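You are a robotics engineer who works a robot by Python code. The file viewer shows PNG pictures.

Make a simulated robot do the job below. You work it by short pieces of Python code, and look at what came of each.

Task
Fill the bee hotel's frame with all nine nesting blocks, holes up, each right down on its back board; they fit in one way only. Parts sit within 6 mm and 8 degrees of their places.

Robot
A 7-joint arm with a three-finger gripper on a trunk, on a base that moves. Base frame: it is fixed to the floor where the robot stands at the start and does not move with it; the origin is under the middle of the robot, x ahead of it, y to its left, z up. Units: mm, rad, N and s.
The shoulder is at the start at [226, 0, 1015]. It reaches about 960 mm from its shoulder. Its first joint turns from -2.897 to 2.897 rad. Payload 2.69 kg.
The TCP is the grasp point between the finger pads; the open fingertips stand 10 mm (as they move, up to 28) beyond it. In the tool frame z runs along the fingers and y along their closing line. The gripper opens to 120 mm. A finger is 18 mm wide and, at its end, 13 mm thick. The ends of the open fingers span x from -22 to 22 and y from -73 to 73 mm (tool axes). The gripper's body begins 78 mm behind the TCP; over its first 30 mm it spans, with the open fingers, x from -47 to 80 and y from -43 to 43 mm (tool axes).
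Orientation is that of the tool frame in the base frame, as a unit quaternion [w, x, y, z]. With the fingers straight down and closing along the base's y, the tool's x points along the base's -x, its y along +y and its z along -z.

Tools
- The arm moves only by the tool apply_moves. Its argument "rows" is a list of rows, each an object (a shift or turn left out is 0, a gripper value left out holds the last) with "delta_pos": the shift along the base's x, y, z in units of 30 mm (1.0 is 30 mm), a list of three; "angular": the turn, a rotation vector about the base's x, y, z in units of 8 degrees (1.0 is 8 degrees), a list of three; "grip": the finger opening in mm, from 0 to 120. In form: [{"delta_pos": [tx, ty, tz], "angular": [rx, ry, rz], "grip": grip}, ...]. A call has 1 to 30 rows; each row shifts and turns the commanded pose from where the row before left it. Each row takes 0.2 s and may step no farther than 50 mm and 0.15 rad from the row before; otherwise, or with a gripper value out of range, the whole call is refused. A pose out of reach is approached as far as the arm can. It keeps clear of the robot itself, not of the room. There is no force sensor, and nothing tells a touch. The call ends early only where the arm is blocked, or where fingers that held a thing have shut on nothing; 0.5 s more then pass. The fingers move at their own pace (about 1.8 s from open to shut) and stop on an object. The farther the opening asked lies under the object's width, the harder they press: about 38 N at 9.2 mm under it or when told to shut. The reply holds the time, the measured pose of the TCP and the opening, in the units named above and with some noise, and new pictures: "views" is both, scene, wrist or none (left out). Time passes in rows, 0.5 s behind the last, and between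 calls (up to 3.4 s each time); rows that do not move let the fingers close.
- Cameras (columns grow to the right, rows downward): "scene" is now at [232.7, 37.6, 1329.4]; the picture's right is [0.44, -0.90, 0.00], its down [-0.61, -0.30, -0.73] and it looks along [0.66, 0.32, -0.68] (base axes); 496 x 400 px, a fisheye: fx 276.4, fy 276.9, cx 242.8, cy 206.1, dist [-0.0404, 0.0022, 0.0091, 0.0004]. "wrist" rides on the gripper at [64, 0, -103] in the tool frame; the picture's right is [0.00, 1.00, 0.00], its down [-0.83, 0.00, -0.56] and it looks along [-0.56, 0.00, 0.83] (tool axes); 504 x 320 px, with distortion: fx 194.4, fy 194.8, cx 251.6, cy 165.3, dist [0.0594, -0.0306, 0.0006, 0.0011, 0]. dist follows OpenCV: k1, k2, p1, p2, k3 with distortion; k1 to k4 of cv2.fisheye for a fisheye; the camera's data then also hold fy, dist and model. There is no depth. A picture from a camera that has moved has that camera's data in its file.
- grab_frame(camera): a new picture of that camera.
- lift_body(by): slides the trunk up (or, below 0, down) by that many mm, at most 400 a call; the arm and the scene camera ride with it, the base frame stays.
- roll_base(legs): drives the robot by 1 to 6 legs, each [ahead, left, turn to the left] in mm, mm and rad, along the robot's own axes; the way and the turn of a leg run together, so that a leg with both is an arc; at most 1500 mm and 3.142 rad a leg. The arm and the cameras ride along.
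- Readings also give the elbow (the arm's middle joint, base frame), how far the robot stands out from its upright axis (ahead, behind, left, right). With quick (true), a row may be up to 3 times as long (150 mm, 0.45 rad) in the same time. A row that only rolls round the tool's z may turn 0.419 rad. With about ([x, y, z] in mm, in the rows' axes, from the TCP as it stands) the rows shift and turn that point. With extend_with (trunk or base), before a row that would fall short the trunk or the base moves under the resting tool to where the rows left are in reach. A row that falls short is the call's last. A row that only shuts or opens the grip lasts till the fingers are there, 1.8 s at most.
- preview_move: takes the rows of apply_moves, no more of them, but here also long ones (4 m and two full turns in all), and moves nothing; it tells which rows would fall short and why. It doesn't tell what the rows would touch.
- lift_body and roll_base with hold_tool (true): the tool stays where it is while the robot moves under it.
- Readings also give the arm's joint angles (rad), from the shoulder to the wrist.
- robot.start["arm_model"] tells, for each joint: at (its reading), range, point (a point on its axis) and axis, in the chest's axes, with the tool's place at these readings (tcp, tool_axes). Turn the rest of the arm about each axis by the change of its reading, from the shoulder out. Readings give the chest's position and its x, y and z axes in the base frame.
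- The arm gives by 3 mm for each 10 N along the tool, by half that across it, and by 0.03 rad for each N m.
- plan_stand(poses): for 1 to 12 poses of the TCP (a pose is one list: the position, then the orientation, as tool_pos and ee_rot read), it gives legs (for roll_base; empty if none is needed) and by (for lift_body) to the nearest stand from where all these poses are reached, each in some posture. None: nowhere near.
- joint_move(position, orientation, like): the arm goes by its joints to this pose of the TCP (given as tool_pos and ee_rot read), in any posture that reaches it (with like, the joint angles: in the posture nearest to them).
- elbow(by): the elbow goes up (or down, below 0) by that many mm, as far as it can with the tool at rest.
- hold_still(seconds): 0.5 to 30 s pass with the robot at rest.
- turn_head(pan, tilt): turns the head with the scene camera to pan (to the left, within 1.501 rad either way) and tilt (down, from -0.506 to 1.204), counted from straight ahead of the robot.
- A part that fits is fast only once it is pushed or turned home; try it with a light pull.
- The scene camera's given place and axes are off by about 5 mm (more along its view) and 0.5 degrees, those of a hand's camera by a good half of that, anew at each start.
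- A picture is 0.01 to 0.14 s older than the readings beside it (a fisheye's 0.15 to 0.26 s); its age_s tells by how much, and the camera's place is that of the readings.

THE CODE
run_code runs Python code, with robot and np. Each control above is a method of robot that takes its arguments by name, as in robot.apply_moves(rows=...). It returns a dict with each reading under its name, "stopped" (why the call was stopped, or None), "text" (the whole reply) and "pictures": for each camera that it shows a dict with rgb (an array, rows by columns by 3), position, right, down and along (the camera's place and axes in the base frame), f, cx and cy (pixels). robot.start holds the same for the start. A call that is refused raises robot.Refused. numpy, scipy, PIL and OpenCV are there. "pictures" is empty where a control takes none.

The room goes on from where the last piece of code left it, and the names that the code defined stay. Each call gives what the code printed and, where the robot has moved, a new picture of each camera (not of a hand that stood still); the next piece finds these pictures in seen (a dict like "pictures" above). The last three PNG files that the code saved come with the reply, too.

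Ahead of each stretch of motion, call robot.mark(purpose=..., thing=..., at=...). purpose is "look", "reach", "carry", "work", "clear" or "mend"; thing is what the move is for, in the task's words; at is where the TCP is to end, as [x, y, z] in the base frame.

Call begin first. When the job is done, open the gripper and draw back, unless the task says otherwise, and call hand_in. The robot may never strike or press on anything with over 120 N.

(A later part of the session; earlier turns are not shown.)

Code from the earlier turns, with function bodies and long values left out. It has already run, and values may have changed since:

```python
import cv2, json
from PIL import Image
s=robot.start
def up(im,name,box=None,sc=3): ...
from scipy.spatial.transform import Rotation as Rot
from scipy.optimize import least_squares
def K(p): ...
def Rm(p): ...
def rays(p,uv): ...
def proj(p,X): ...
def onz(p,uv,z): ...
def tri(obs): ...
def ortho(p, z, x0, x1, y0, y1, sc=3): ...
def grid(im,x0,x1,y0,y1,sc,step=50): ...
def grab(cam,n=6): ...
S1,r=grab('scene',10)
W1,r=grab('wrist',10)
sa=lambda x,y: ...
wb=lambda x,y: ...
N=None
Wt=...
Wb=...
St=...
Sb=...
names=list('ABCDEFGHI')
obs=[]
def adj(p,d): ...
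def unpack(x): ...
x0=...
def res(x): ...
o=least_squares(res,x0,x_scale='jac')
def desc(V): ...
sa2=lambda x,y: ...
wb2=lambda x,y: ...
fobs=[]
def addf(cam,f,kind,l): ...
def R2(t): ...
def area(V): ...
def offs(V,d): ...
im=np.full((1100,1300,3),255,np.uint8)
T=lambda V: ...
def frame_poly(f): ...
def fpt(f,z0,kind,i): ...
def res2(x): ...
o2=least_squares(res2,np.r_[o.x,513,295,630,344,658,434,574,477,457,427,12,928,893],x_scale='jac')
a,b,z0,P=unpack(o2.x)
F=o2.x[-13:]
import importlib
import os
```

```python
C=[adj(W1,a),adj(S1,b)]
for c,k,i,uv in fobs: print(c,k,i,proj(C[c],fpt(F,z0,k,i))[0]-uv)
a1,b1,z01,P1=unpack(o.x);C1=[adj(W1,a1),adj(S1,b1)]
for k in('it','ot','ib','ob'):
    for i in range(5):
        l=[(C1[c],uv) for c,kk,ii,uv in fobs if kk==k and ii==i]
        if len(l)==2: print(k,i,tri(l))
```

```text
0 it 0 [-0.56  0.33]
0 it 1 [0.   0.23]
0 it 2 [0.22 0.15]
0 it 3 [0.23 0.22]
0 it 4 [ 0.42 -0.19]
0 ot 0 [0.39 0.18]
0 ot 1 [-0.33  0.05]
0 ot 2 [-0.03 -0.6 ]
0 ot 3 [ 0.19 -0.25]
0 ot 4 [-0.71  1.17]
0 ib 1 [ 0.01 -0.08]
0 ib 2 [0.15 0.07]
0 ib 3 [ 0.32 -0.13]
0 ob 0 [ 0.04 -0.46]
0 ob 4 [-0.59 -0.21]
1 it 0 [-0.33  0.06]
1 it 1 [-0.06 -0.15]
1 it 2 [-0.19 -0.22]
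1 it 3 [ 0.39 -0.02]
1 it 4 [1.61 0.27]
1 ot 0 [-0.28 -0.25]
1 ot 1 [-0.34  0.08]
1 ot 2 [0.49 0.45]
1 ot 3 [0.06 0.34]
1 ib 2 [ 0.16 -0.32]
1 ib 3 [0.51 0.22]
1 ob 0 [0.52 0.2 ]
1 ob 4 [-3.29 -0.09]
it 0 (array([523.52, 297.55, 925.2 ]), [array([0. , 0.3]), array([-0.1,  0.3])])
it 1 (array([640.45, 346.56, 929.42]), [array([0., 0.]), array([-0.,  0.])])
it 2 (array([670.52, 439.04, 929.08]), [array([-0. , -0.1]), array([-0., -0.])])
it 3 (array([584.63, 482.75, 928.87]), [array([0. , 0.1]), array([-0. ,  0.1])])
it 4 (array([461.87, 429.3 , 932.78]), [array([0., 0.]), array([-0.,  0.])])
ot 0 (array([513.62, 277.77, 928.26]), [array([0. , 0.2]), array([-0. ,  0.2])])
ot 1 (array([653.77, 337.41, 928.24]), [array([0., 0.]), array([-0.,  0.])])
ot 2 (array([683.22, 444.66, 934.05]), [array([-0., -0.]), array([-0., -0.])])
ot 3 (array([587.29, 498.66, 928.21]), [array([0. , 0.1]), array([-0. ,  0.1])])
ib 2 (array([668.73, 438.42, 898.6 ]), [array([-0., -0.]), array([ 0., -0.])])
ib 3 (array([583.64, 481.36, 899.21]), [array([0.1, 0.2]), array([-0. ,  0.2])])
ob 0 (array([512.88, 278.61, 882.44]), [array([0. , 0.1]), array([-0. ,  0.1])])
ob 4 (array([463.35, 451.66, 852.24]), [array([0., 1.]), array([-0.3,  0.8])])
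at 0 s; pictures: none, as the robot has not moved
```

```python
fobs=[q for q in fobs if not(q[0]==1 and q[2]==4)]
o2=least_squares(res2,o2.x,x_scale='jac',loss='soft_l1');a,b,z0,P=unpack(o2.x);F=o2.x[-13:]
print(a[:3],np.degrees(a[3:]),b[:3],np.degrees(b[3:]),z0,np.sqrt(np.mean(o2.fun**2)))
print(F,desc(frame_poly(F)[0]))
for n in names: print(n,round(P[n][0]-z0,1),P[n][1].mean(0),*desc(P[n][1]))
print(sum(desc(P[n][1])[2] for n in names))
import time
def ccw(V): return V if area(V)>0 else V[::-1]
def inter(A,B):
    r,_=cv2.intersectConvexConvex(A.astype(np.float32),B.astype(np.float32)); return max(r,0)
def solve(FR,PC,beam=150):
    sc=2; org=FR.min(0)-10; sz=((FR.max(0)+10-org)*sc).astype(int)
    ras=lambda V:np.round((V-org)*sc*16).astype(np.int32)
    m0=np.zeros(sz[::-1],np.uint8); cv2.fillConvexPoly(m0,ras(FR),1,8,4)
    ker=cv2.getStructuringElement(cv2.MORPH_ELLIPSE,(13,13))
    states=[(0,0,{})]
    for depth in range(9):
        new={}
        for _,c,pl in states:
            m=m0.copy()
            for V in pl.values(): cv2.fillConvexPoly(m,ras(V),0,8,4)
            # directed edges with free space at left
            E=[(FR[i],FR[(i+1)%5]) for i in range(5)]
            for V in pl.values(): E+=[(V[(i+1)%len(V)],V[i]) for i in range(len(V))]
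            cs=[]
            for i,(p,q) in enumerate(E):
                L1=np.linalg.norm(q-p);u=(q-p)/L1
                for j,(r,t) in enumerate(E):
                    L2=np.linalg.norm(t-r);v=(t-r)/L2; cr=u[0]*v[1]-u[1]*v[0]
                    if cr<.4: continue
                    w=r-p; s1=(w[0]*v[1]-w[1]*v[0])/cr; s2=(w[0]*u[1]-w[1]*u[0])/cr
                    if s1<8 or s1>L1+6 or s2<-6 or s2>L2-8: continue
                    X=p+s1*u; bis=v-u; bis/=np.linalg.norm(bis); ok=True
                    for dd in(7,13):
                        k=((X+dd*bis-org)*sc).astype(int)
                        if not(0<=k[0]<sz[0] and 0<=k[1]<sz[1] and m[k[1],k[0]]): ok=False
                    if ok: cs.append((np.arccos(-u@v),X,-u,v))
            if not cs: continue
            an,X,u,v=min(cs,key=lambda t:t[0])
            for n,V in PC.items():
                if n in pl: continue
                ang=np.radians(desc(V)[1])
                for i in range(len(V)):
                    d=an-ang[i]
                    if d<-.14 or .14<d<.6: continue
                    e=V[(i+1)%len(V)]-V[i]; th=np.arctan2(v[1],v[0])-np.arctan2(e[1],e[0])+(d/2 if d<.2 else 0)
                    Wv=(V-V[i])@R2(th).T+X
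                    ov=area(Wv)-inter(Wv,FR)+sum(inter(Wv,U) for U in pl.values())
                    if ov>300: continue
                    m2=m.copy(); cv2.fillConvexPoly(m2,ras(Wv),0,8,4)
                    waste=(int(m2.sum())-int(cv2.morphologyEx(m2,cv2.MORPH_OPEN,ker).sum()))/sc**2
                    p2=dict(pl);p2[n]=Wv
                    key=tuple(sorted((k,tuple(np.round(U[0]/12)),tuple(np.round(U[1]/12))) for k,U in p2.items()))
                    if key not in new or new[key][0]>c+ov+waste: new[key]=(c+ov+waste,c+ov,p2)
        states=sorted(new.values(),key=lambda t:t[0])[:beam]
        print(depth,len(new),[round(t[0]) for t in states[:6]])
    return states
t=time.time()
FR=ccw(frame_poly(F)[0]);PC={n:offs(ccw(P[n][1]),.25) for n in names}
sts=solve(FR,PC,400);print(time.time()-t)
im=np.full((600,1600,3),255,np.uint8)
for k,st in enumerate(sts[:3]):
    T=lambda V:np.c_[(490-V[:,1])*2.5+k*530,(680-V[:,0])*2.5]
    for n,V in list(st[2].items())+[('',FR)]:
        q=T(V); cv2.polylines(im,[q.astype(np.int32)],True,(0,0,0),1,cv2.LINE_AA); cv2.putText(im,n,tuple(q.mean(0).astype(int)),0,.8,(255,0,0),2)
Image.fromarray(im).save('a.png')
```

```text
[-0.32 -0.58  0.65] [-0.06  0.15 -0.  ] [-0.96 -4.8  -1.66] [-0.72  0.18  0.18] 880.9276874236668 0.8402039507282293
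[521.07 296.95 641.87 347.28 671.37 439.9  585.62 482.97 464.1  431.7   14.54 927.05 895.1 ] (array([130.87,  97.2 ,  95.95, 131.89, 146.29]), array([ 90.3 , 130.28,  99.  , 130.46,  89.96]), 23864)
A 45.6 [622.62 225.57] [67.27 49.68 74.06 26.57 43.35] [118.4   98.25  85.67 138.76  98.92] -4227
B 52.3 [700.09 316.69] [43.58 48.02 55.06 42.5 ] [94.28 99.7  75.14 90.88] -2201
C 56.7 [725.26 479.58] [32.48 49.74 64.12 54.34] [125.12  90.18  85.08  59.61] -2310
D 55.4 [763.37 398.98] [53.56 41.09 59.18 51.43] [ 80.26 108.65  82.81  88.28] -2564
E 50.1 [805.19 307.81] [48.5  58.74 39.03 48.  ] [97.64 73.35 93.77 95.24] -2297
F 53.6 [740.47 236.21] [68.79 72.09 43.24 24.62] [127.01  43.41  92.86  96.71] -2233
G 58.1 [803.31 166.95] [56.5  37.05 49.85 58.98] [ 74.74  97.17 106.66  81.43] -2492
H 47.0 [725.06 133.47] [35.42 46.38 60.75 52.71] [100.42 109.21  78.41  71.97] -2298
I 49.2 [633.09  75.42] [50.55 60.45 35.29 64.46] [ 85.14  80.38 107.17  87.31] -2642
-23264
0 16 [21, 25, 31, 52, 77, 86]
1 139 [36, 36, 45, 58, 61, 67]
2 770 [58, 60, 79, 90, 93, 94]
3 1458 [107, 113, 113, 118, 123, 124]
4 976 [129, 142, 145, 146, 146, 146]
5 589 [180, 195, 215, 218, 219, 221]
6 146 [349, 361, 388, 395, 395, 400]
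7 33 [526, 537, 568, 572, 587, 588]
8 2 [683, 699]
9.175985336303711
at 0 s; pictures: a.png
```

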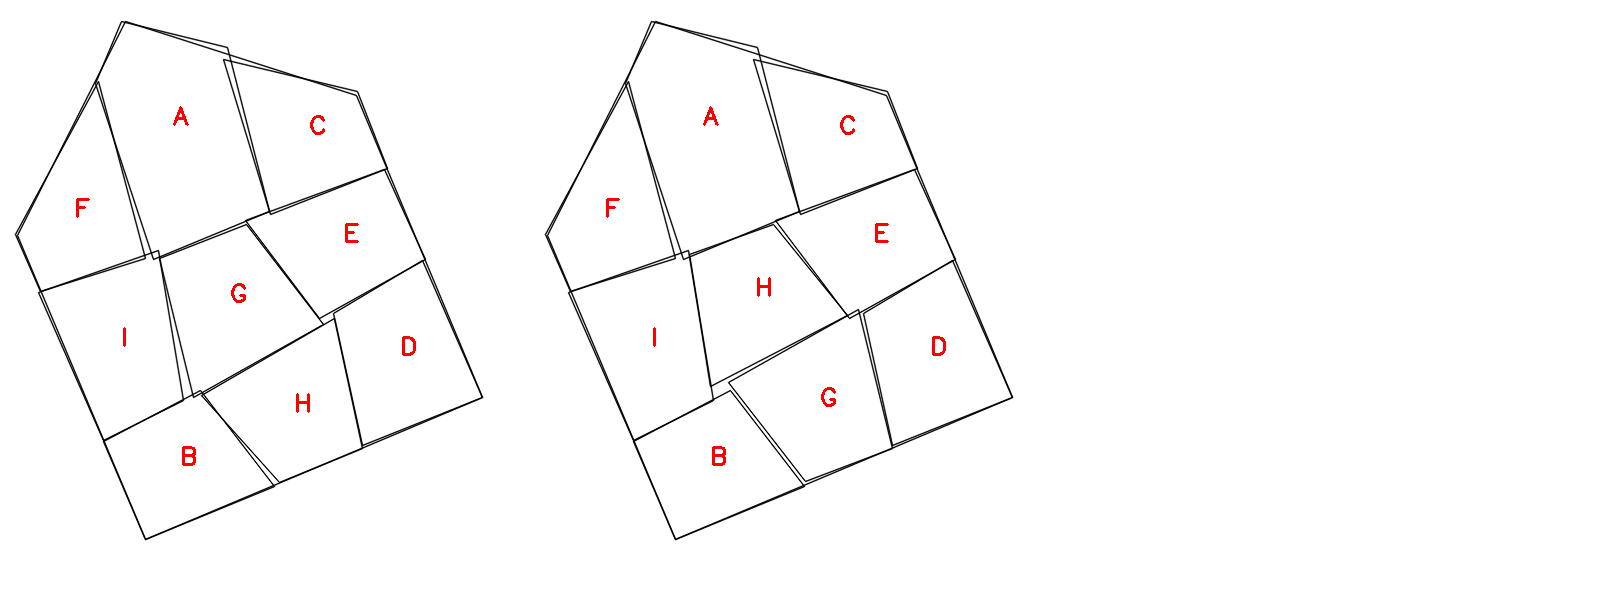

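```python
PC={n:ccw(P[n][1]) for n in names}; HT={n:P[n][0]-z0 for n in names}
def kabsch(A,B):
    a,b=A.mean(0),B.mean(0); H=(A-a).T@(B-b); t=np.arctan2(H[0,1]-H[1,0],H[0,0]+H[1,1]); return t,b-R2(t)@a
SOL=sts[0][2]
wrap=lambda d:(d+180)%360-180
for n in 'AHIEBFDCG':
    t,_=kabsch(PC[n],SOL[n]); V=PC[n]; e=np.roll(V,-1,0)-V; nn=np.degrees(np.arctan2(-e[:,0],e[:,1]))
    print(n,'rot %.0f'%np.degrees(t),'L',np.linalg.norm(e,axis=1).round(0),'psi pick(2f on edge)',wrap(nn-90).round(0),'psi place',wrap(nn-90+np.degrees(t)).round(0))
def Rtool(psi): return Rot.from_euler('z',psi,degrees=True)*Rot.from_quat([0,1,0,0])
def wxyz(R): q=R.as_quat(); return [float(q[3]),*map(float,q[:3])]
def fromq(q): return Rot.from_quat([*q[1:],q[0]])
poses=[[*map(float,PC[n].mean(0)),1040.]+wxyz(Rtool(0)) for n in names]+[[490.,410.,960.]+wxyz(Rtool(0))]
print(robot.plan_stand(poses=poses)['text'])
up(S1['rgb'],'a.png',(10,80,150,255),6)
up(W1['rgb'],'b.png',None,3)
```

```text
A rot 141 L [27. 74. 50. 67. 43.] psi pick(2f on edge) [-164. -123.  -28.   54.  115.] psi place [ -23.   18.  113. -166. -104.]
H rot 93 L [61. 46. 35. 53.] psi pick(2f on edge) [-152.  -51.   20.   99.] psi place [ -60.   42.  113. -168.]
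I rot -126 L [35. 60. 51. 64.] psi pick(2f on edge) [-117.  -45.   55.  150.] psi place [ 117. -171.  -71.   24.]
E rot -10 L [39. 59. 48. 48.] psi pick(2f on edge) [-146.  -60.   47.  129.] psi place [-156.  -70.   37.  119.]
B rot -95 L [55. 48. 44. 43.] psi pick(2f on edge) [-152.  -47.   33.  119.] psi place [ 112. -143.  -62.   23.]
F rot -80 L [43. 72. 69. 25.] psi pick(2f on edge) [-173.  -85.   51.  104.] psi place [ 108. -165.  -29.   24.]
D rot -12 L [59. 41. 54. 51.] psi pick(2f on edge) [-144.  -47.   24.  124.] psi place [-156.  -59.   12.  112.]
C rot 97 L [64. 50. 32. 54.] psi pick(2f on edge) [-80.  15. 105. 160.] psi place [  17.  112. -159. -104.]
G rot -51 L [50. 37. 57. 59.] psi pick(2f on edge) [-91. -18.  65. 170.] psi place [-142.  -69.   14.  119.]
legs: [[150.0, 75.0, 0.0]]
by: 0.0
at 0 s; pictures: scene, wrist, a.png, b.png
```

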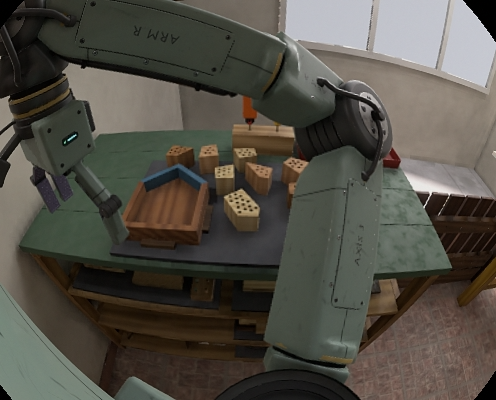

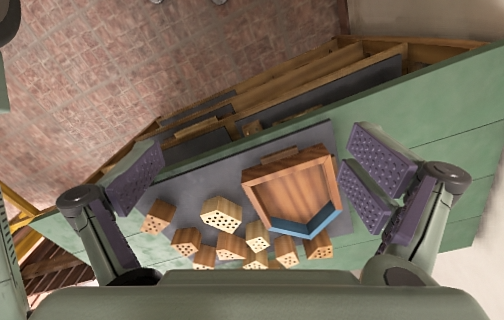

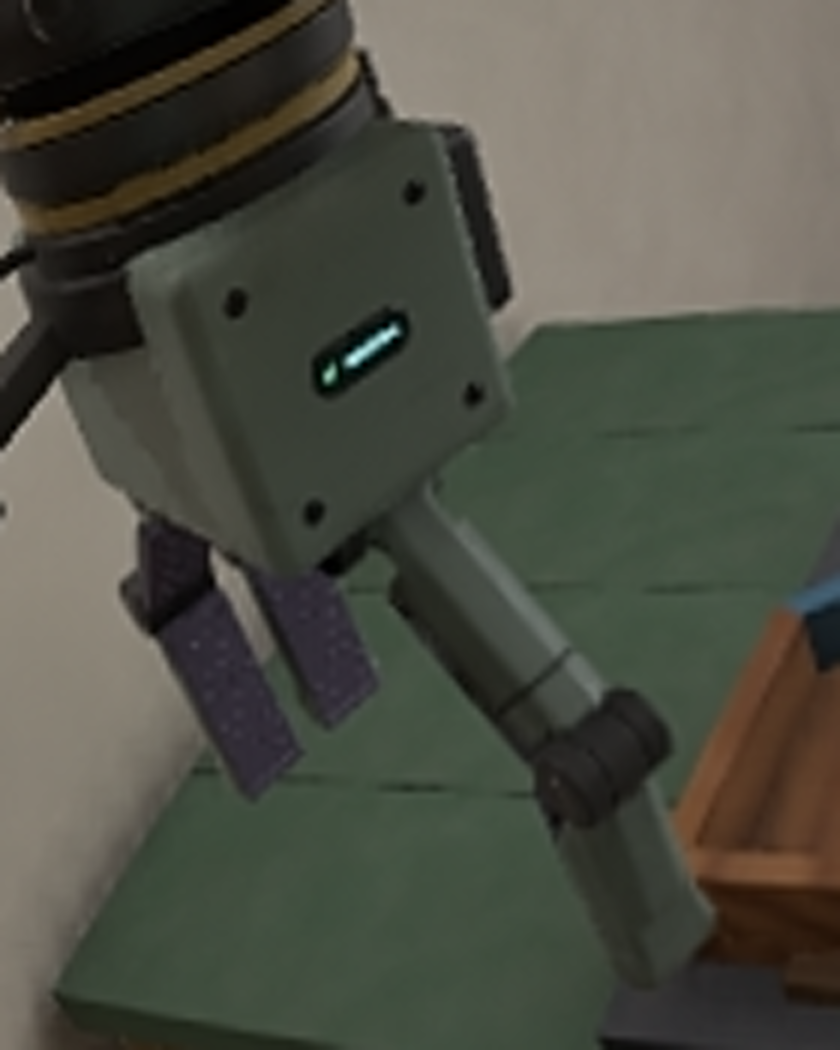

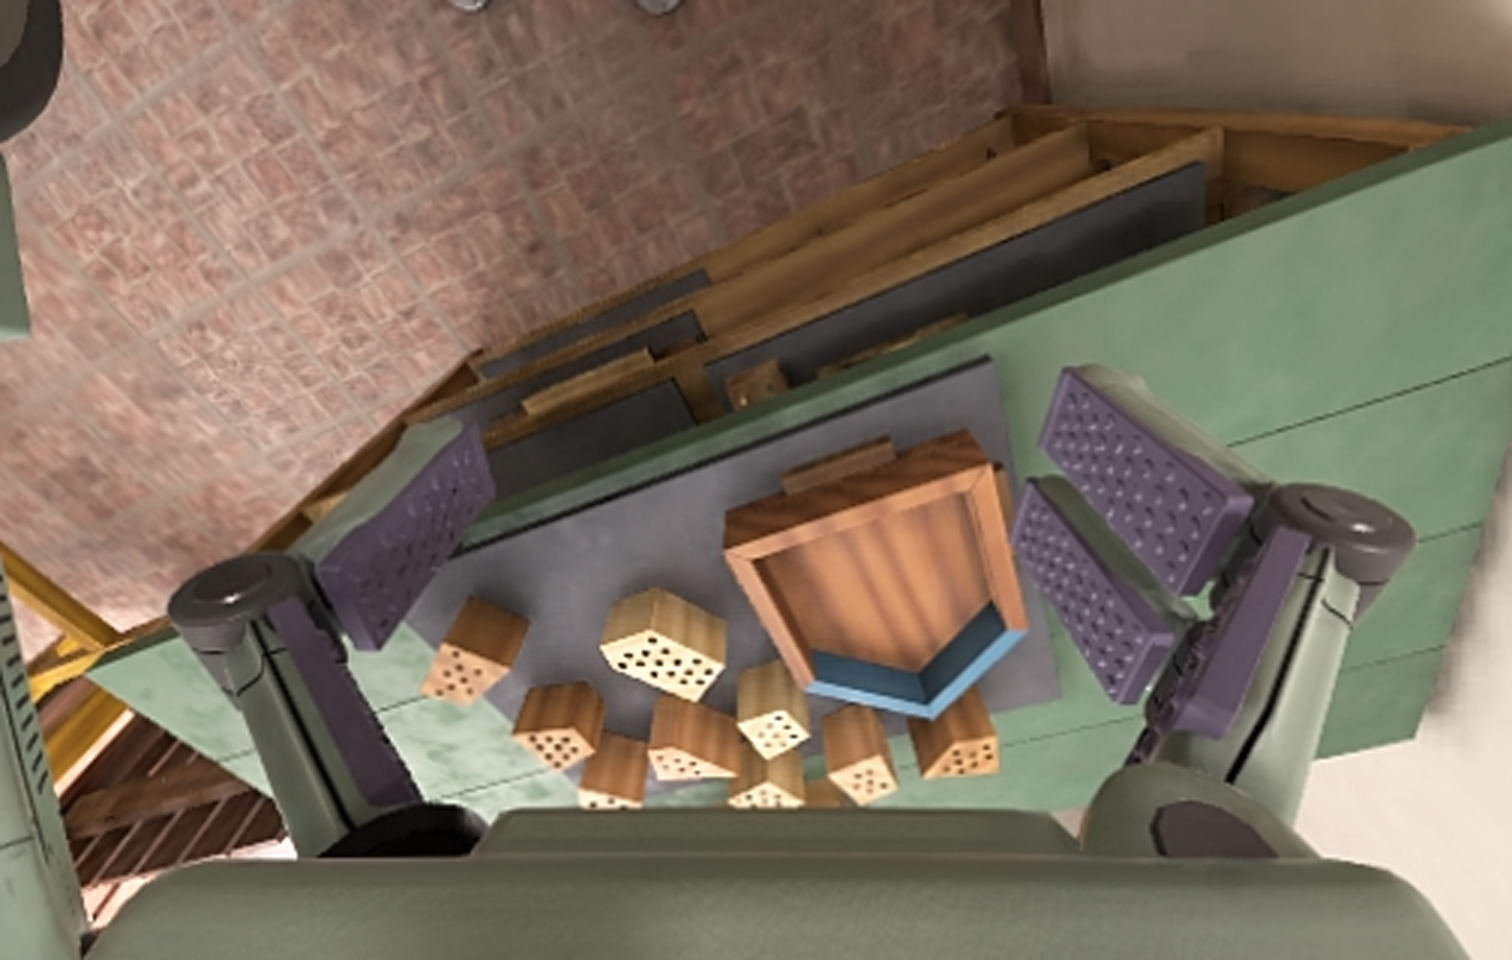

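```python
VW=[]  # stored views
def rd(r):
    R=fromq(r['ee_rot']); M=R.as_matrix(); psi=np.degrees(np.arctan2(-M[1,0],-M[0,0]))
    print('t',r['clock'],'pos',r['tool_pos'],'psi %.2f'%psi,'zaxis',M[:2,2].round(4)*1000,'w',r['gripper_width'],'q',r['joint angles'],'elbow',r['elbow'],'chest',r['chest position'],'stopped',r['stopped'])
def snap(tag,n=6):
    p,_=grab('wrist',n); p['tag']=tag; p['r']={k:v for k,v in LAST.items() if k!='pictures'}; VW.append(p); return p
W1['tag']='start';W1['r']={k:v for k,v in s.items() if k!='pictures'};VW.append(W1)
robot.mark(purpose='reach',thing='nesting block (five-sided, for the gable)',at=[395,347,1125])
LAST=robot.roll_base(legs=[[65,50,0]]);print(LAST['text']);rd(LAST)
p=snap('roll');print(p['position'],p['sd'])
S2,_=grab('scene',6)
```

```text
clock: 1.3
tool_pos: [396.1, 349.5, 1124.8]
ee_rot: [-0.001, 0.0, 1.0, 0.001]
gripper_width: 120.3
joint angles: [-0.084, 2.018, -0.845, 1.93, -0.831, 1.988, -0.791]
elbow: [601.6, 102.9, 1192.2]
trunk travel left (down, up): [-592.0, 21.0]
robot x, y, heading: [64.5, 51.4, -0.0]
stands out: [613.0, 306.0, 380.0, 306.0]
chest position: [191.4, 50.7, 1014.7]
chest axes: [[1.0, 0.0001, -0.0004], [-0.0001, 1.0, -0.0002], [0.0004, 0.0002, 1.0]]
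head pan, tilt: [0.456, 0.752]
t 1.3 pos [396.1, 349.5, 1124.8] psi 0.00 zaxis [-2.  2.] w 120.3 q [-0.084, 2.018, -0.845, 1.93, -0.831, 1.988, -0.791] elbow [601.6, 102.9, 1192.2] chest [191.4, 50.7, 1014.7] stopped None
[ 331.6  348.5 1229.3] [0. 0. 0.]
at 1 s; pictures: scene, wrist
```

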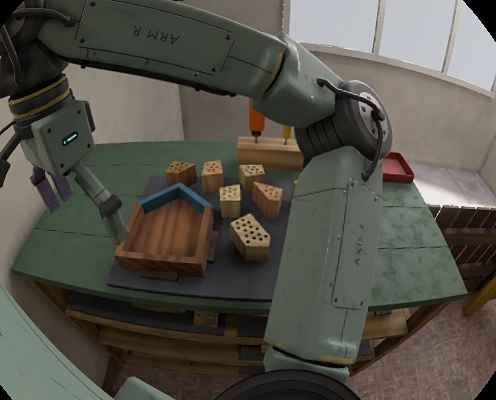

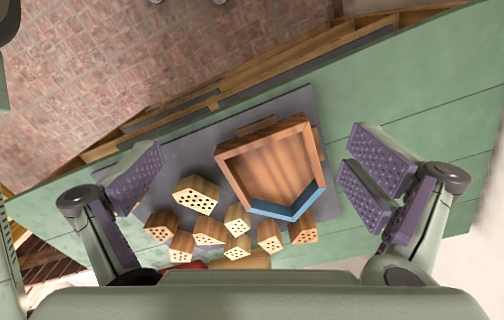

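```python
from scipy.interpolate import CubicSpline
from scipy.ndimage import gaussian_filter1d
CMD=np.array([396.2,348.8,1124.8,0.0])
def mkrows(wps,grip=None,step=45,astep=8.3,rnd=12,start=None,gfrom=0):
    pts=np.array([CMD if start is None else start]+[list(w) for w in wps],float)
    seg=np.maximum(np.linalg.norm(np.diff(pts[:,:3],axis=0),axis=1)/step,np.abs(np.diff(pts[:,3]))/astep)+1e-9
    sc=np.r_[0,np.cumsum(seg)]; n=max(1,int(np.ceil(sc[-1]-1e-6)))
    tt=np.linspace(0,sc[-1],n+1); Q=np.array([np.interp(tt,sc,pts[:,k]) for k in range(4)]).T
    rows=[]
    for i,d in enumerate(np.diff(Q,axis=0)):
        r={'delta_pos':[float(v) for v in d[:3]/30],'angular':[0,0,float(d[3]/8)]}
        if grip is not None and i>=gfrom: r['grip']=float(grip)
        rows.append(r)
    return rows,pts[-1]
LOG=[]
def go(wps,grip=None,**k):
    global CMD,LAST
    rows,end=mkrows(wps,grip,**k)
    LAST=robot.apply_moves(rows=rows); CMD=end.copy(); rd(LAST); print('   cmd',CMD,'err',np.array(LAST['tool_pos'])-CMD[:3])
    LOG.append((CMD.copy(),LAST))
    if LAST['stopped']: print(LAST['text']); raise RuntimeError('stopped')
rows,_=mkrows([[540,340,1085,-25],[625,275,1050,-65],[625,228,1000,-123]])
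print(robot.preview_move(rows=rows)['text'])
robot.mark(purpose='reach',thing='nesting block (five-sided, for the gable)',at=[625,235,935])
go([[540,340,1085,-25]],grip=95);snap('v1')
```

```text
every row is in reach
t 2.6 pos [538.2, 340.0, 1084.6] psi -24.96 zaxis [-9.8  2.2] w 94.8 q [0.18, 1.948, -1.0, 1.855, -1.0, 1.953, -0.803] elbow [616.8, 21.9, 1162.7] chest [189.7, 50.8, 1016.3] stopped None
   cmd [ 540.  340. 1085.  -25.] err [-1.8  0.  -0.4]
at 3 s; pictures: scene, wrist
```

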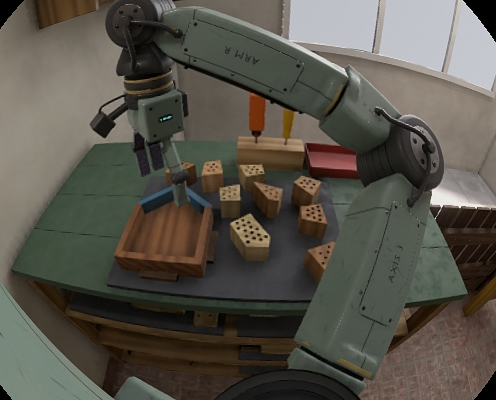

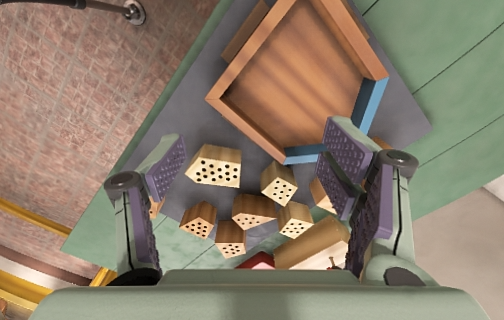

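```python
S3,_=grab('scene',6)
go([[645,290,1035,-65]]);snap('v2');S4,_=grab('scene',6)
up(VW[-1]['rgb'],'a.png',None,3)
```

```text
t 4.2 pos [644.1, 289.9, 1035.6] psi -65.00 zaxis [-1.1 -1.7] w 94.8 q [0.401, 1.918, -1.15, 1.82, -1.108, 1.862, -0.443] elbow [609.4, -51.4, 1150.5] chest [189.9, 50.7, 1016.2] stopped None
   cmd [ 645.  290. 1035.  -65.] err [-0.9 -0.1  0.6]
at 4 s; pictures: scene, wrist, a.png
```

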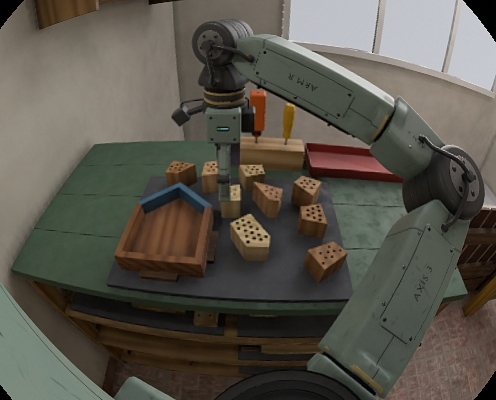

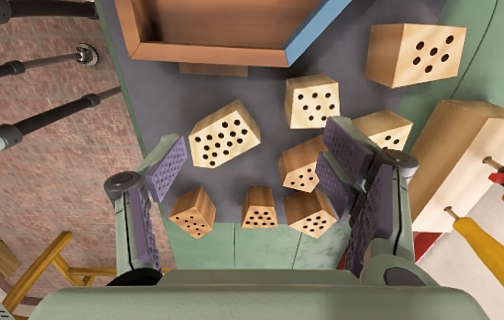

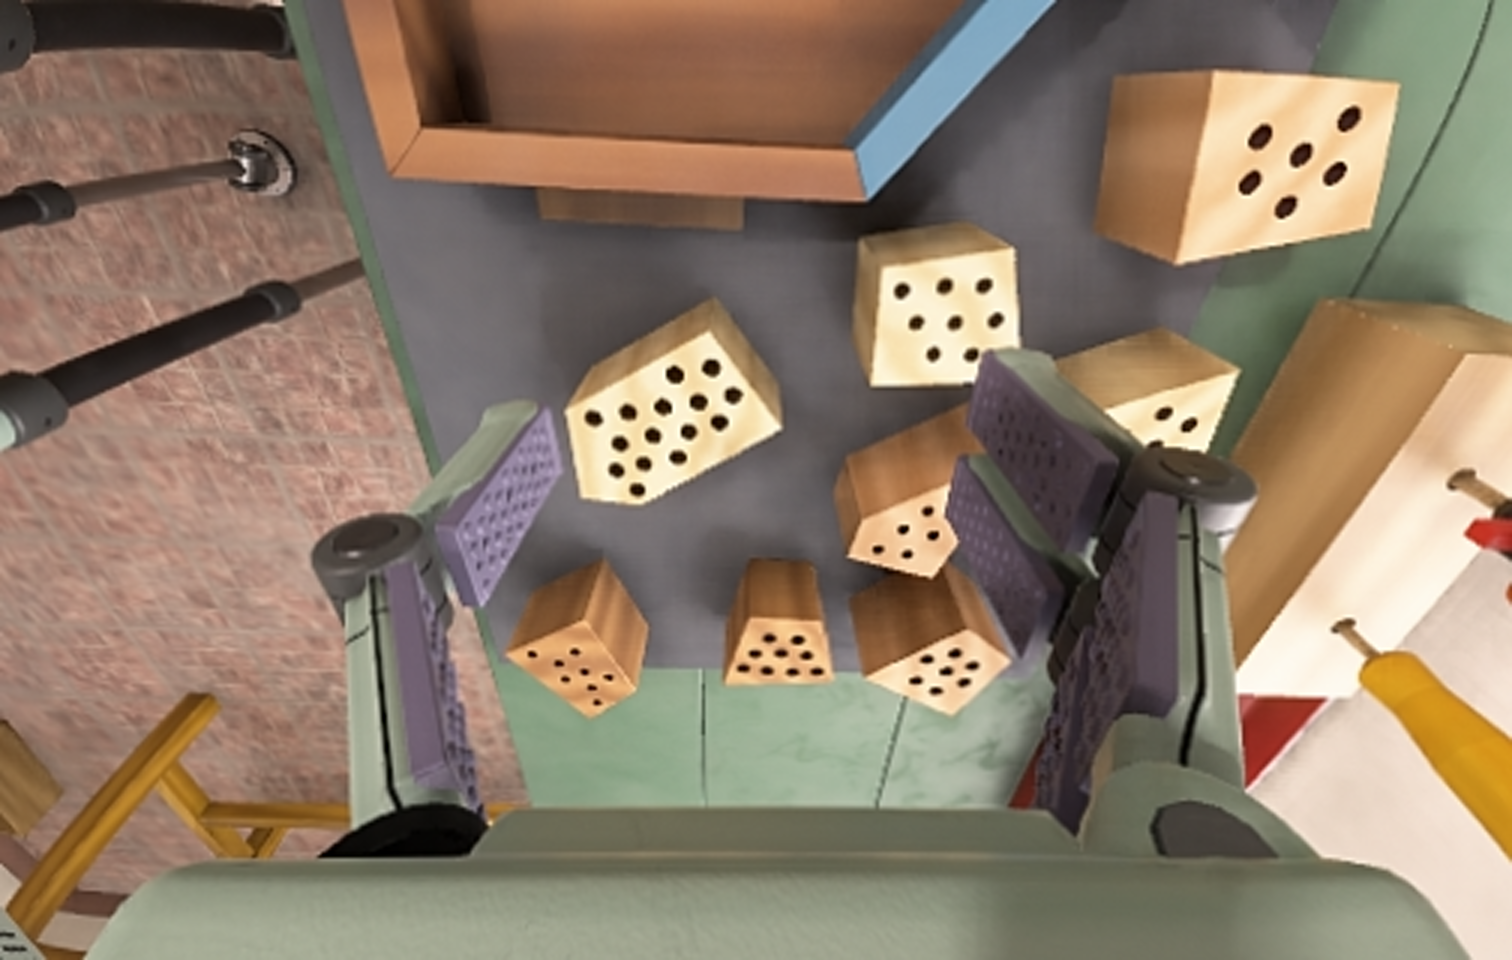

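```python
go([[628,232,995,-123]],grip=78);snap('v3');S5,_=grab('scene',6)
up(VW[-1]['rgb'],'a.png',None,3)
```

```text
t 6.1 pos [627.6, 231.3, 996.0] psi -123.03 zaxis [ 7.2 -0.7] w 78.0 q [0.644, 1.953, -1.185, 2.039, -1.058, 1.714, 0.517] elbow [574.0, -121.4, 1160.7] chest [190.9, 51.4, 1014.4] stopped None
   cmd [ 628.  232.  995. -123.] err [-0.4 -0.7  1. ]
at 6 s; pictures: scene, wrist, a.png
```

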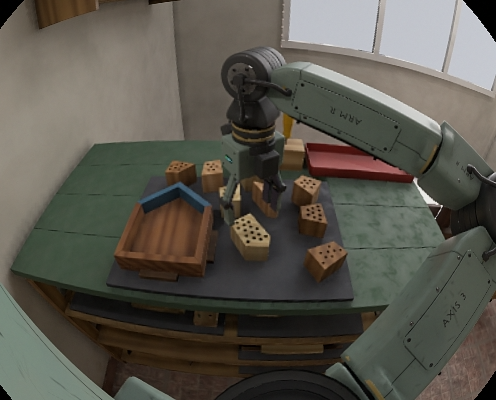

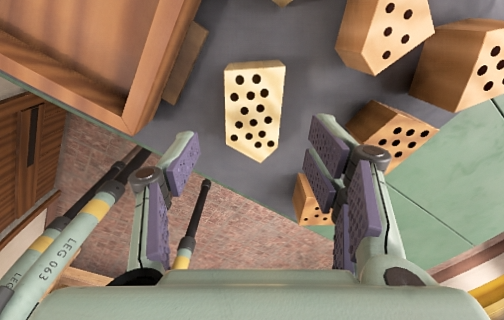

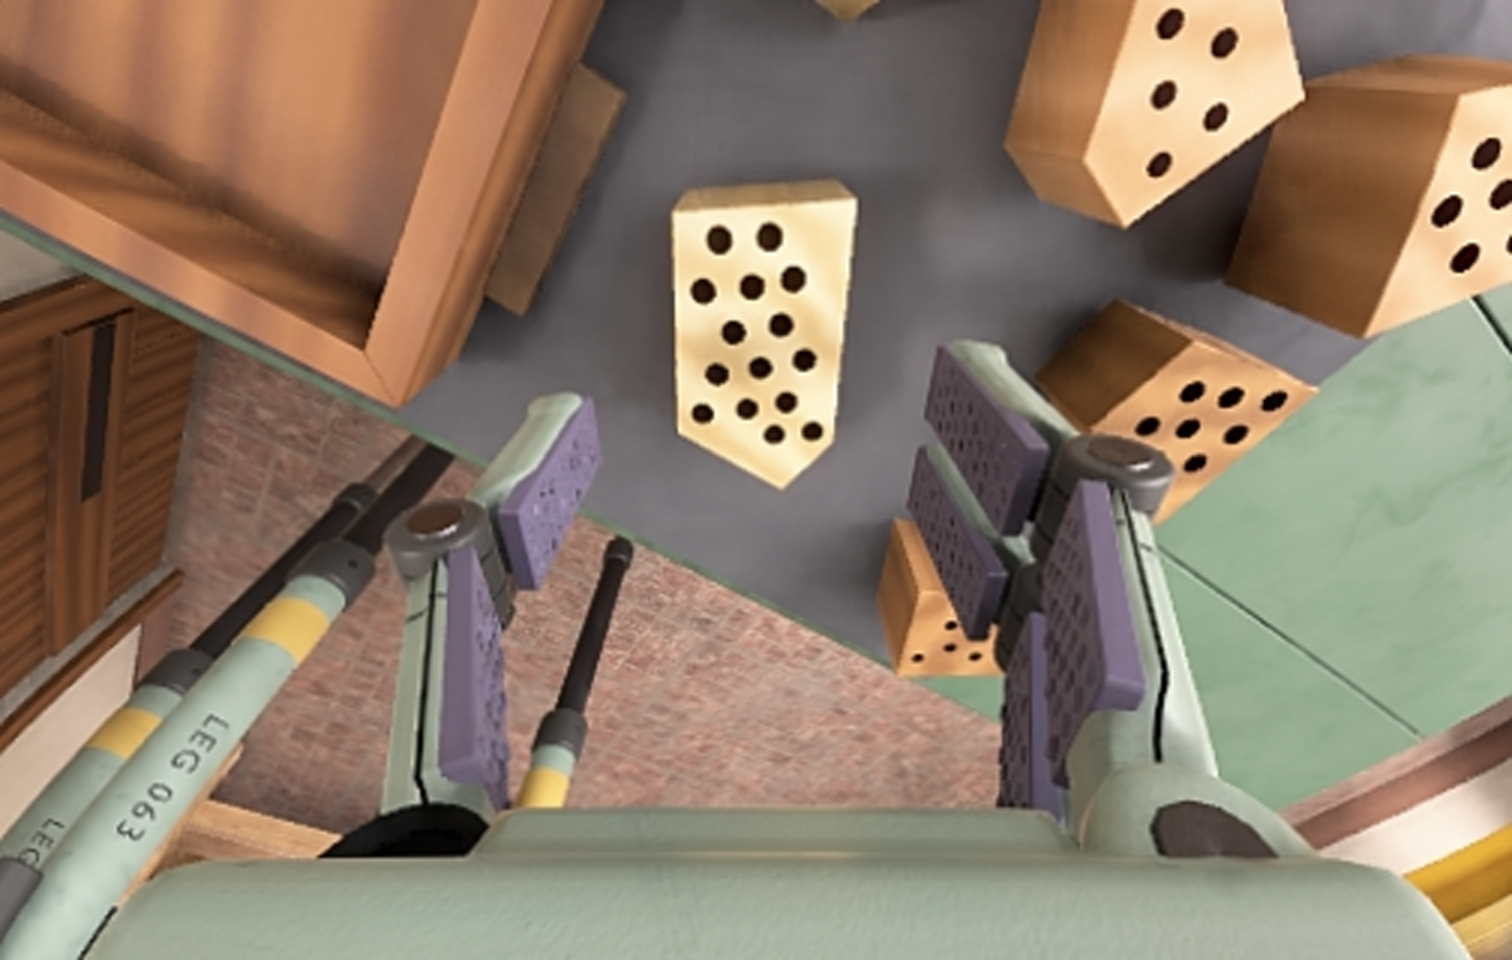

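```python
for p in VW:
    r=p['r'];M=fromq(r['ee_rot']).as_matrix()
    print(p['tag'],M.T@(p['position']-r['tool_pos']),(M.T@p['along'])*1000,(M.T@p['right'])*1000)
TC=dict(W1);al=np.arctan2(.557,.8305);TC.update(position=np.array([64,0,-103.5]),right=np.array([0,1.,0]),down=np.array([-np.cos(al),0,-np.sin(al)]),along=np.array([-np.sin(al),0,np.cos(al)]))
def ony(uv,y,cam=None):
    cam=cam or TC; d=rays(cam,(np.array(uv)+.5)/3-.5); t=(y-cam['position'][1])/d[:,1]; return cam['position']+d*t[:,None]
print(ony([(939,349),(925,416),(917,449),(906,502),(1022,455),(1008,535)],39),ony([(594,400),(602,460),(517,512),(530,590)],-39))
print(ony([(984,355),(968,424),(957,458)],47.4),ony([(550,409),(563,470)],-47.4))
print(ony([(1064,368),(1038,444),(1028,479),(1010,540)],60.1),ony([(477,423),(495,492)],-60.1))
AM=s['arm_model']
def fk(q):
    R=np.eye(3);t=np.zeros(3)
    for i in range(7):
        ax=np.array(AM['axis'][i]);ax/=np.linalg.norm(ax);pt=np.array(AM['point'][i])
        Ri=Rot.from_rotvec(ax*(q[i]-AM['at'][i])).as_matrix(); t=t+R@(pt-Ri@pt); R=R@Ri
    return R@AM['tcp']+t,R@np.array(AM['tool_axes']).T
for p in VW:
    r=p['r'];t,R=fk(r['joint angles']);print(p['tag'],np.array(r['tool_pos'])-t,r['chest position'],(fromq(r['ee_rot'])*Rot.from_matrix(R).inv()).as_rotvec()*1000)
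for S in(S2,S3,S4,S5):print(S['position'],S['along']*1000)
v=VW[-1]['fl'];print(v[100,218:232].round());print(v[100,276:290].round())
```

```text
start [  63.91    1.11 -105.47] [-557.46    1.74  830.19] [   3.2  1000.      0.11]
roll [  64.71   -0.79 -104.37] [-555.06    3.94  831.8 ] [   6.5  1000.     -0.39]
v1 [  63.57   -0.44 -104.48] [-556.13    4.37  831.1 ] [  5.86 999.9   -1.3 ]
v2 [  64.45    0.03 -104.37] [-553.96    2.47  832.49] [  4.55 999.95   0.11]
v3 [  63.52   -0.32 -104.49] [-556.39    1.04  830.96] [   4.2  1000.      1.69]
[[ 20.3   39.    18.12]
 [  4.1   39.    19.25]
 [ -5.41  39.    20.78]
 [-21.83  39.    22.11]
 [ 20.91  39.   -28.24]
 [  8.31  39.   -31.01]] [[  4.7  -39.    26.77]
 [-10.88 -39.    24.92]
 [  8.5  -39.   -25.15]
 [ -5.88 -39.   -28.09]]
[[20.16 47.4  14.73]
 [ 4.29 47.4  14.74]
 [-5.52 47.4  16.6 ]] [[  5.47 -47.4   20.04]
 [-10.78 -47.4   19.86]]
[[ 20.42  60.1    6.58]
 [  3.22  60.1    7.35]
 [ -5.35  60.1    7.01]
 [-22.14  60.1    6.7 ]] [[  6.43 -60.1   10.89]
 [-10.59 -60.1    9.76]]
start [ 125.88   -0.72 1014.81] [125.4, -0.2, 1014.8] [-0.21 -0.58 -0.78]
roll [ 191.38   51.38 1014.71] [191.4, 50.7, 1014.7] [-0.21 -0.58 -0.78]
v1 [ 189.83   50.49 1015.8 ] [189.7, 50.8, 1016.3] [-1.76  1.3  -0.32]
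v2 [ 190.76   50.28 1016.14] [189.9, 50.7, 1016.2] [-3.06 -2.33  0.61]
v3 [ 190.95   51.5  1015.89] [190.9, 51.4, 1014.4] [-0.95 -1.63  3.57]
[ 297.5   88.  1329.3] [ 655.5  321.3 -683.4]
[ 297.2   88.2 1330.3] [ 655.9  321.4 -682.9]
[ 297.4   88.  1330.2] [ 655.8  321.5 -683. ]
[ 297.3   88.3 1329.5] [ 655.9  321.3 -683. ]
[[ 82.  74.  72.]
 [ 81.  73.  70.]
 [ 79.  71.  69.]
 [ 80.  72.  69.]
 [ 81.  72.  68.]
 [ 75.  65.  58.]
 [ 91.  80.  62.]
 [253. 246. 217.]
 [253. 244. 207.]
 [251. 238. 201.]
 [252. 239. 202.]
 [252. 240. 204.]
 [253. 245. 211.]
 [213. 198. 169.]]
[[252. 239. 200.]
 [252. 237. 195.]
 [250. 234. 188.]
 [250. 231. 183.]
 [250. 230. 182.]
 [251. 236. 196.]
 [152. 138. 114.]
 [ 96.  86.  77.]
 [100.  91.  90.]
 [100.  92.  92.]
 [ 99.  92.  92.]
 [ 98.  92.  92.]
 [ 98.  92.  93.]
 [ 99.  93.  94.]]
at 6 s; pictures: none, as the robot has not moved
```

```python
from scipy.ndimage import map_coordinates, gaussian_filter
PR={};PRI={}
def addp(k,v,sd=None,mu=None):
    PR[k]=np.array(v,float).ravel().copy()
    if sd is not None: PRI[k]=(PR[k].copy() if mu is None else np.array(mu,float),np.ones(len(PR[k]))*np.array(sd,float))
addp('z0',[882],20)
for n in names: addp('V'+n,PC[n],20);addp('h'+n,[HT[n]],10)
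addp('fp',[492.5,364.3,.4],[20,20,.1]);addp('fs',[146,131,194,14,46,14],10)
addp('mw',np.zeros(6),[2,2,3,.006,.006,.006]);addp('ms',np.zeros(6),[4,4,6,.01,.01,.01])
addp('iw',np.zeros(6),[1,1,1,1,.005,.003]);addp('is',np.zeros(6),[1.5,1.5,1,1,.003,.002]);addp('bw',[0],.5);addp('bs',[0],.5)
addp('tp',[0],1)
VS=[]
STATE={n:'mat' for n in names}
def addview(p,kind):
    v=dict(p=p,kind=kind,id=len(VS),st=dict(STATE),fp=FPK,m=None); 
    if kind=='w':
        r=p['r'];M=fromq(r['ee_rot']).as_matrix()
        Rc=Rot.from_rotvec([0,0,-.005]).as_matrix()@Rm(TC).T
        M2=Rm(p).T@Rc.T; M=Rot.from_matrix([M,M2]).mean().as_matrix()
        v['tR']=M; v['tp']=(np.array(r['tool_pos'])+p['position']-M@[64,-.1,-104.6])/2; v['w']=r['gripper_width']
        addp('c%d'%v['id'],np.zeros(6),[.45]*3+[.0015]*3)
    else: addp('c%d'%v['id'],np.zeros(6),[.6]*3+[.001]*3)
    v['g']=gaussian_filter(p['fl'],(.5,.5,0)); VS.append(v); return v
FPK='fp'
rv=lambda x:cv2.Rodrigues(np.array(x,float))[0]
RTC=Rm(TC)
def toolof(v):
    c=PR['c%d'%v['id']]; return v['tp']+c[:3],rv(c[3:])@v['tR']
def camof(v):
    p=v['p'];k=v['kind'];m=PR['m'+k];i=PR['i'+k]
    if k=='w':
        t,M=toolof(v); pos=t+M@(np.array([64,0,-104.])+m[:3]); R=(M@rv(m[3:])@RTC.T).T
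    else:
        c=PR['c%d'%v['id']];R0=np.array([p['right'],p['down'],p['along']]); pos=p['position']+c[:3]+m[:3]@R0; R=rv(m[3:]+c[3:]).T@R0
    d=np.array(p['dist'],float).copy();d[:2]+=i[4:]
    return dict(position=pos,right=R[0],down=R[1],along=R[2],f=p['f']+i[0],fy=p['fy']+i[0]+.3*i[1],cx=p['cx']+i[2],cy=p['cy']+i[3],dist=d,model=p['model'],rgb=p['rgb'])
def fpoly(k='fp'):
    x,y,t=PR[k];w,h,hp,th=PR['fs'][:4]
    L=np.array([[0,-w/2],[h,-w/2],[hp,0],[h,w/2],[0,w/2]]); V=L@R2(t).T+[x,y]
    return V,offs(V,th)
CEN={n:PC[n].mean(0) for n in names}
def local(n): return PR['V'+n].reshape(-1,2)-CEN[n]
def bpts(n,st,v=None):
    V=local(n);h=PR['h'+n][0];m=len(V);Vb=offs(V,PR['tp'][0]) if PR['tp'][0] else V
    X=np.r_[np.c_[V,np.zeros(m)],np.c_[Vb,np.full(m,-h)]]
    if st=='mat': return X+[*CEN[n],PR['z0'][0]+h]
    q=PR[st]
    if st[0]=='p': return X@rv([0,0,q[2]]).T+[q[0],q[1],PR['z0'][0]+PR['fs'][5]+h]
    X=X@(rv([q[4],q[5],0])@rv([0,0,q[3]])).T+q[:3]
    if st[0]=='u': return X
    t,M=toolof(v); return (X*[-1,1,-1])@M.T+t     # held: in the hand frame (x forward, y left, z up)
OFF={};k=20
for n in names: OFF[n]=k;k+=2*len(PC[n])
def allpts(v):
    I,O=fpoly(v['fp']);z=PR['z0'][0];zt=z+PR['fs'][4];zf=z+PR['fs'][5];o=np.ones(5)
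    return np.vstack([np.c_[I,o*zt],np.c_[O,o*zt],np.c_[I,o*zf],np.c_[O,o*z]]+[bpts(n,v['st'][n],v) for n in names])
EDG=[];PRS=[]
for i in range(5):
    j=(i+1)%5; EDG+=[(i,j,'fr','it'),(5+i,5+j,'fr','ot'),(10+i,10+j,'fr','ib'),(5+i,15+i,'fr','ov')]
    if i in(1,2):EDG+=[(15+i,15+j,'fr','ob')]
    if i in(1,3):EDG+=[(i,10+i,'fr','iv')]
    PRS.append(([i,5+i,5+j,j],None))
for n in names:
    m=len(PC[n]);o=OFF[n]
    for i in range(m):
        j=(i+1)%m; EDG+=[(o+i,o+j,n,'t'),(o+m+i,o+m+j,n,'b'),(o+i,o+m+i,n,'v')]
    PRS.append((list(range(o,o+m)),list(range(o+m,o+2*m))))
def tipz(w): return np.interp(w,[0,35,50,60,78,95,120],[26,28,27.7,27,24.3,19.3,10])
def gmask(v,cam):
    H,Wd=v['p']['rgb'].shape[:2];m=np.zeros((H,Wd),np.uint8)
    if v['kind']=='w':
        t,M=toolof(v);h=v['w']/2;tz=tipz(v['w']);m[266:]=1
        def hull(X): cv2.fillConvexPoly(m,cv2.convexHull(np.clip(proj(cam,np.array(X)@M.T+t),-500,1000).astype(np.int32)),1)
        for sg,xs in((1,(4,22)),(1,(-22,-4)),(-1,(-9,9))):
            hull([[x,sg*y,z] for x in xs for y in(h,h+14) for z in(tz,tz-52)])
            hull([[x,sg*y,z] for x in(xs[0]-1,xs[1]+2) for y in(h+1,h+20) for z in(tz-48,tz-66)]+[[x,sg*y,-68] for x in xs for y in(10+h*.25,34+h*.2)])
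    else:
        for pl in v.get('mask',[]): cv2.fillPoly(m,[np.array(pl,np.int32)],1)
    m=cv2.dilate(m,np.ones((7,7),np.uint8));m[:4]=1;m[-4:]=1;m[:,:4]=1;m[:,-4:]=1
    return m
def visible(X,c,A):
    vis=np.ones(len(X),bool);D=c-X
    for tp,bt in PRS:
        T=A[tp]
        if bt is None: up_=np.array([0,0,1.]);h=PR['fs'][4]
        else: up_=T.mean(0)-A[bt].mean(0);h=np.linalg.norm(up_);up_=up_/h
        nn=np.cross(np.roll(T,-1,0)-T,up_);nn/=np.linalg.norm(nn,axis=1)[:,None]
        dd=np.r_[np.sum(nn*T,1),up_@T[0],h-up_@T[0]]-.05;nn=np.vstack([nn,up_,-up_])
        if bt is not None: dd[:-2]+=min(0,PR['tp'][0])
        num=dd-X@nn.T;den=D@nn.T;den[np.abs(den)<1e-9]=1e-9;tt=num/den
        lo=np.max(np.where(den<0,tt,0),1);hi=np.min(np.where(den>0,tt,1),1); vis&=~(np.maximum(lo,0)<hi)
    return vis
from scipy.spatial import cKDTree
def samples(v):
    cam=camof(v);A=allpts(v);m=gmask(v,cam);out=[];uvA=proj(cam,A)
    Es=[];Ts=[]
    for e,(a,b,n,k) in enumerate(EDG):
        L=np.linalg.norm(uvA[a]-uvA[b]);L=min(L,350)
        if L<7: continue
        t=np.arange(2.5,L-2.4,1.)/L;Ts.append(t);Es.append(np.full(len(t),e))
    T=np.concatenate(Ts);E=np.concatenate(Es);ia=np.array([e[0] for e in EDG])[E];ib=np.array([e[1] for e in EDG])[E]
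    X=A[ia]+(A[ib]-A[ia])*T[:,None];uv=proj(cam,X);d=proj(cam,X+(A[ib]-A[ia])*1e-3)-uv;d/=np.linalg.norm(d,axis=1)[:,None]+1e-12
    ok=(uv[:,0]>0)&(uv[:,0]<m.shape[1]-1)&(uv[:,1]>0)&(uv[:,1]<m.shape[0]-1)
    ok[ok]&=m[uv[ok,1].round().astype(int),uv[ok,0].round().astype(int)]==0
    ok[ok]&=visible(X[ok],cam['position'],A)
    return E[ok],T[ok],uv[ok],np.c_[-d[:,1],d[:,0]][ok]
def measure(v,rng=3,sep=2.6,only=None):
    E,T,uv,nr=samples(v);tree=cKDTree(uv);pr=tree.query_pairs(sep,output_type='ndarray');pr=pr[E[pr[:,0]]!=E[pr[:,1]]]
    ok=np.ones(len(E),bool);ok[pr.ravel()]=False
    ss=np.arange(-rng-2,rng+2.01,.25);M=[]
    for e in np.unique(E):
        if only and EDG[e][2] not in only: continue
        if EDG[e][2] in v.get('skip',()): continue
        I=np.where((E==e)&ok)[0]
        if len(I)<5: continue
        for J in np.array_split(I,int(np.clip(len(I)//9,1,5))):
            pts=uv[J,None]+nr[J,None]*ss[None,:,None]
            pf=np.stack([map_coordinates(v['g'][...,c],[pts[...,1],pts[...,0]],order=1,mode='nearest').mean(0) for c in range(3)],1)
            g=np.linalg.norm(gaussian_filter1d(pf,1.2,axis=0,order=1,mode='nearest'),axis=1)*4
            pk=[i for i in range(8,len(ss)-8) if g[i]>=g[i-1] and g[i]>g[i+1]]
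            if not pk: continue
            i=max(pk,key=lambda i:g[i]**.7*np.exp(-.5*(ss[i]/(.7*rng))**2))
            if g[i]<9: continue
            s0=ss[i]+.25*.5*(g[i-1]-g[i+1])/(g[i-1]-2*g[i]+g[i+1])
            l1,l2=pf[i-7].mean()+10,pf[i+7].mean()+10; j=J[len(J)//2]
            sd=np.hypot(.1,2.5/g[i])*(1.6 if EDG[e][3] in('b','ib','ob') else 1)*(1.3 if len(J)<8 else 1)
            M.append((EDG[e][0],EDG[e][1],T[j],*(uv[j]+nr[j]*s0),*nr[j],np.log(l1/l2),sd,e))
    v['m']=np.array(M).reshape(-1,10)
def vres(v):
    m=v['m'];A=allpts(v);a=A[m[:,0].astype(int)];b=A[m[:,1].astype(int)]
    uv=proj(camof(v),a+(b-a)*m[:,2:3])
    return (np.sum((uv-m[:,3:5])*m[:,5:7],1)+PR['b'+v['kind']][0]*m[:,7])/m[:,8]
def deps(v):
    seen_={EDG[int(e)][2] for e in v['m'][:,9]}
    d={'z0','tp','fs',v['fp'],'c%d'%v['id'],'m'+v['kind'],'i'+v['kind'],'b'+v['kind']}
    for n in seen_-{'fr'}: d|={'V'+n,'h'+n,v['st'][n]}
    return d
SD={}
def fit(views,keys,its=3,c=2.0):
    keys=[k for k in keys if k in PR];ix={};n=0
    for k in keys: ix[k]=n+np.arange(len(PR[k]));n+=len(PR[k])
    Js=[]
    for v in views:
        r=vres(v);J=np.zeros((len(r),n))
        for k in deps(v)&set(keys):
            for i in range(len(PR[k])):
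                o=PR[k][i];PR[k][i]+=1e-5;J[:,ix[k][i]]=(vres(v)-r)/1e-5;PR[k][i]=o
        Js.append(J)
    J=np.vstack(Js)
    for it in range(its*3):
        r=np.concatenate([vres(v) for v in views]);w=1/(1+(r/c)**2)
        H=J.T@(J*w[:,None]);g=J.T@(r*w)
        for k in keys:
            mu,sd=PRI[k];H[ix[k],ix[k]]+=1/sd**2;g[ix[k]]+=(PR[k]-mu)/sd**2
        dx=-np.linalg.solve(H,g)
        for k in keys: PR[k]+=dx[ix[k]]
    Cv=np.sqrt(np.diag(np.linalg.inv(H)))
    for k in keys: SD[k]=Cv[ix[k]]
    return [(len(v['m']),round(float(np.median(np.abs(vres(v)))*1.48),2)) for v in views]
def show(v,name,box=None,sc=3,meas=True):
    im=v['p']['rgb'];box=box or(0,0,im.shape[1],im.shape[0]);im=cv2.resize(im[box[1]:box[3],box[0]:box[2]],None,fx=sc,fy=sc,interpolation=cv2.INTER_CUBIC)
    f=lambda q:tuple(np.round(((q-box[:2]+.5)*sc-.5)).astype(int))
    E,T,uv,nr=samples(v)
    for q in uv[::2]: cv2.circle(im,f(q),1,(0,255,255),-1)
    if meas and v['m'] is not None:
        for m,r in zip(v['m'],vres(v)):
            if abs(r)>3.5: cv2.circle(im,f(m[3:5]),3,(255,0,0),1)
    Image.fromarray(im).save(name)
for p in VW: addview(p,'w')
v=addview(S3,'s');v['mask']=[[(125,100),(190,100),(200,180),(192,210),(170,210),(135,180)],[(370,170),(450,190),(360,370),(285,350)]]
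v=addview(S4,'s');v['mask']=[[(200,100),(250,100),(240,165),(234,205),(215,205)]]
v=addview(S5,'s');v['mask']=[[(222,120),(290,120),(290,190),(280,213),(262,213),(255,190),(243,195),(237,228),(218,228),(216,200)]]
for i,nm in((2,'a.png'),(3,'b.png'),(4,'c.png')): show(VS[i],nm)
```

```text
at 6 s; pictures: a.png, b.png, c.png
```

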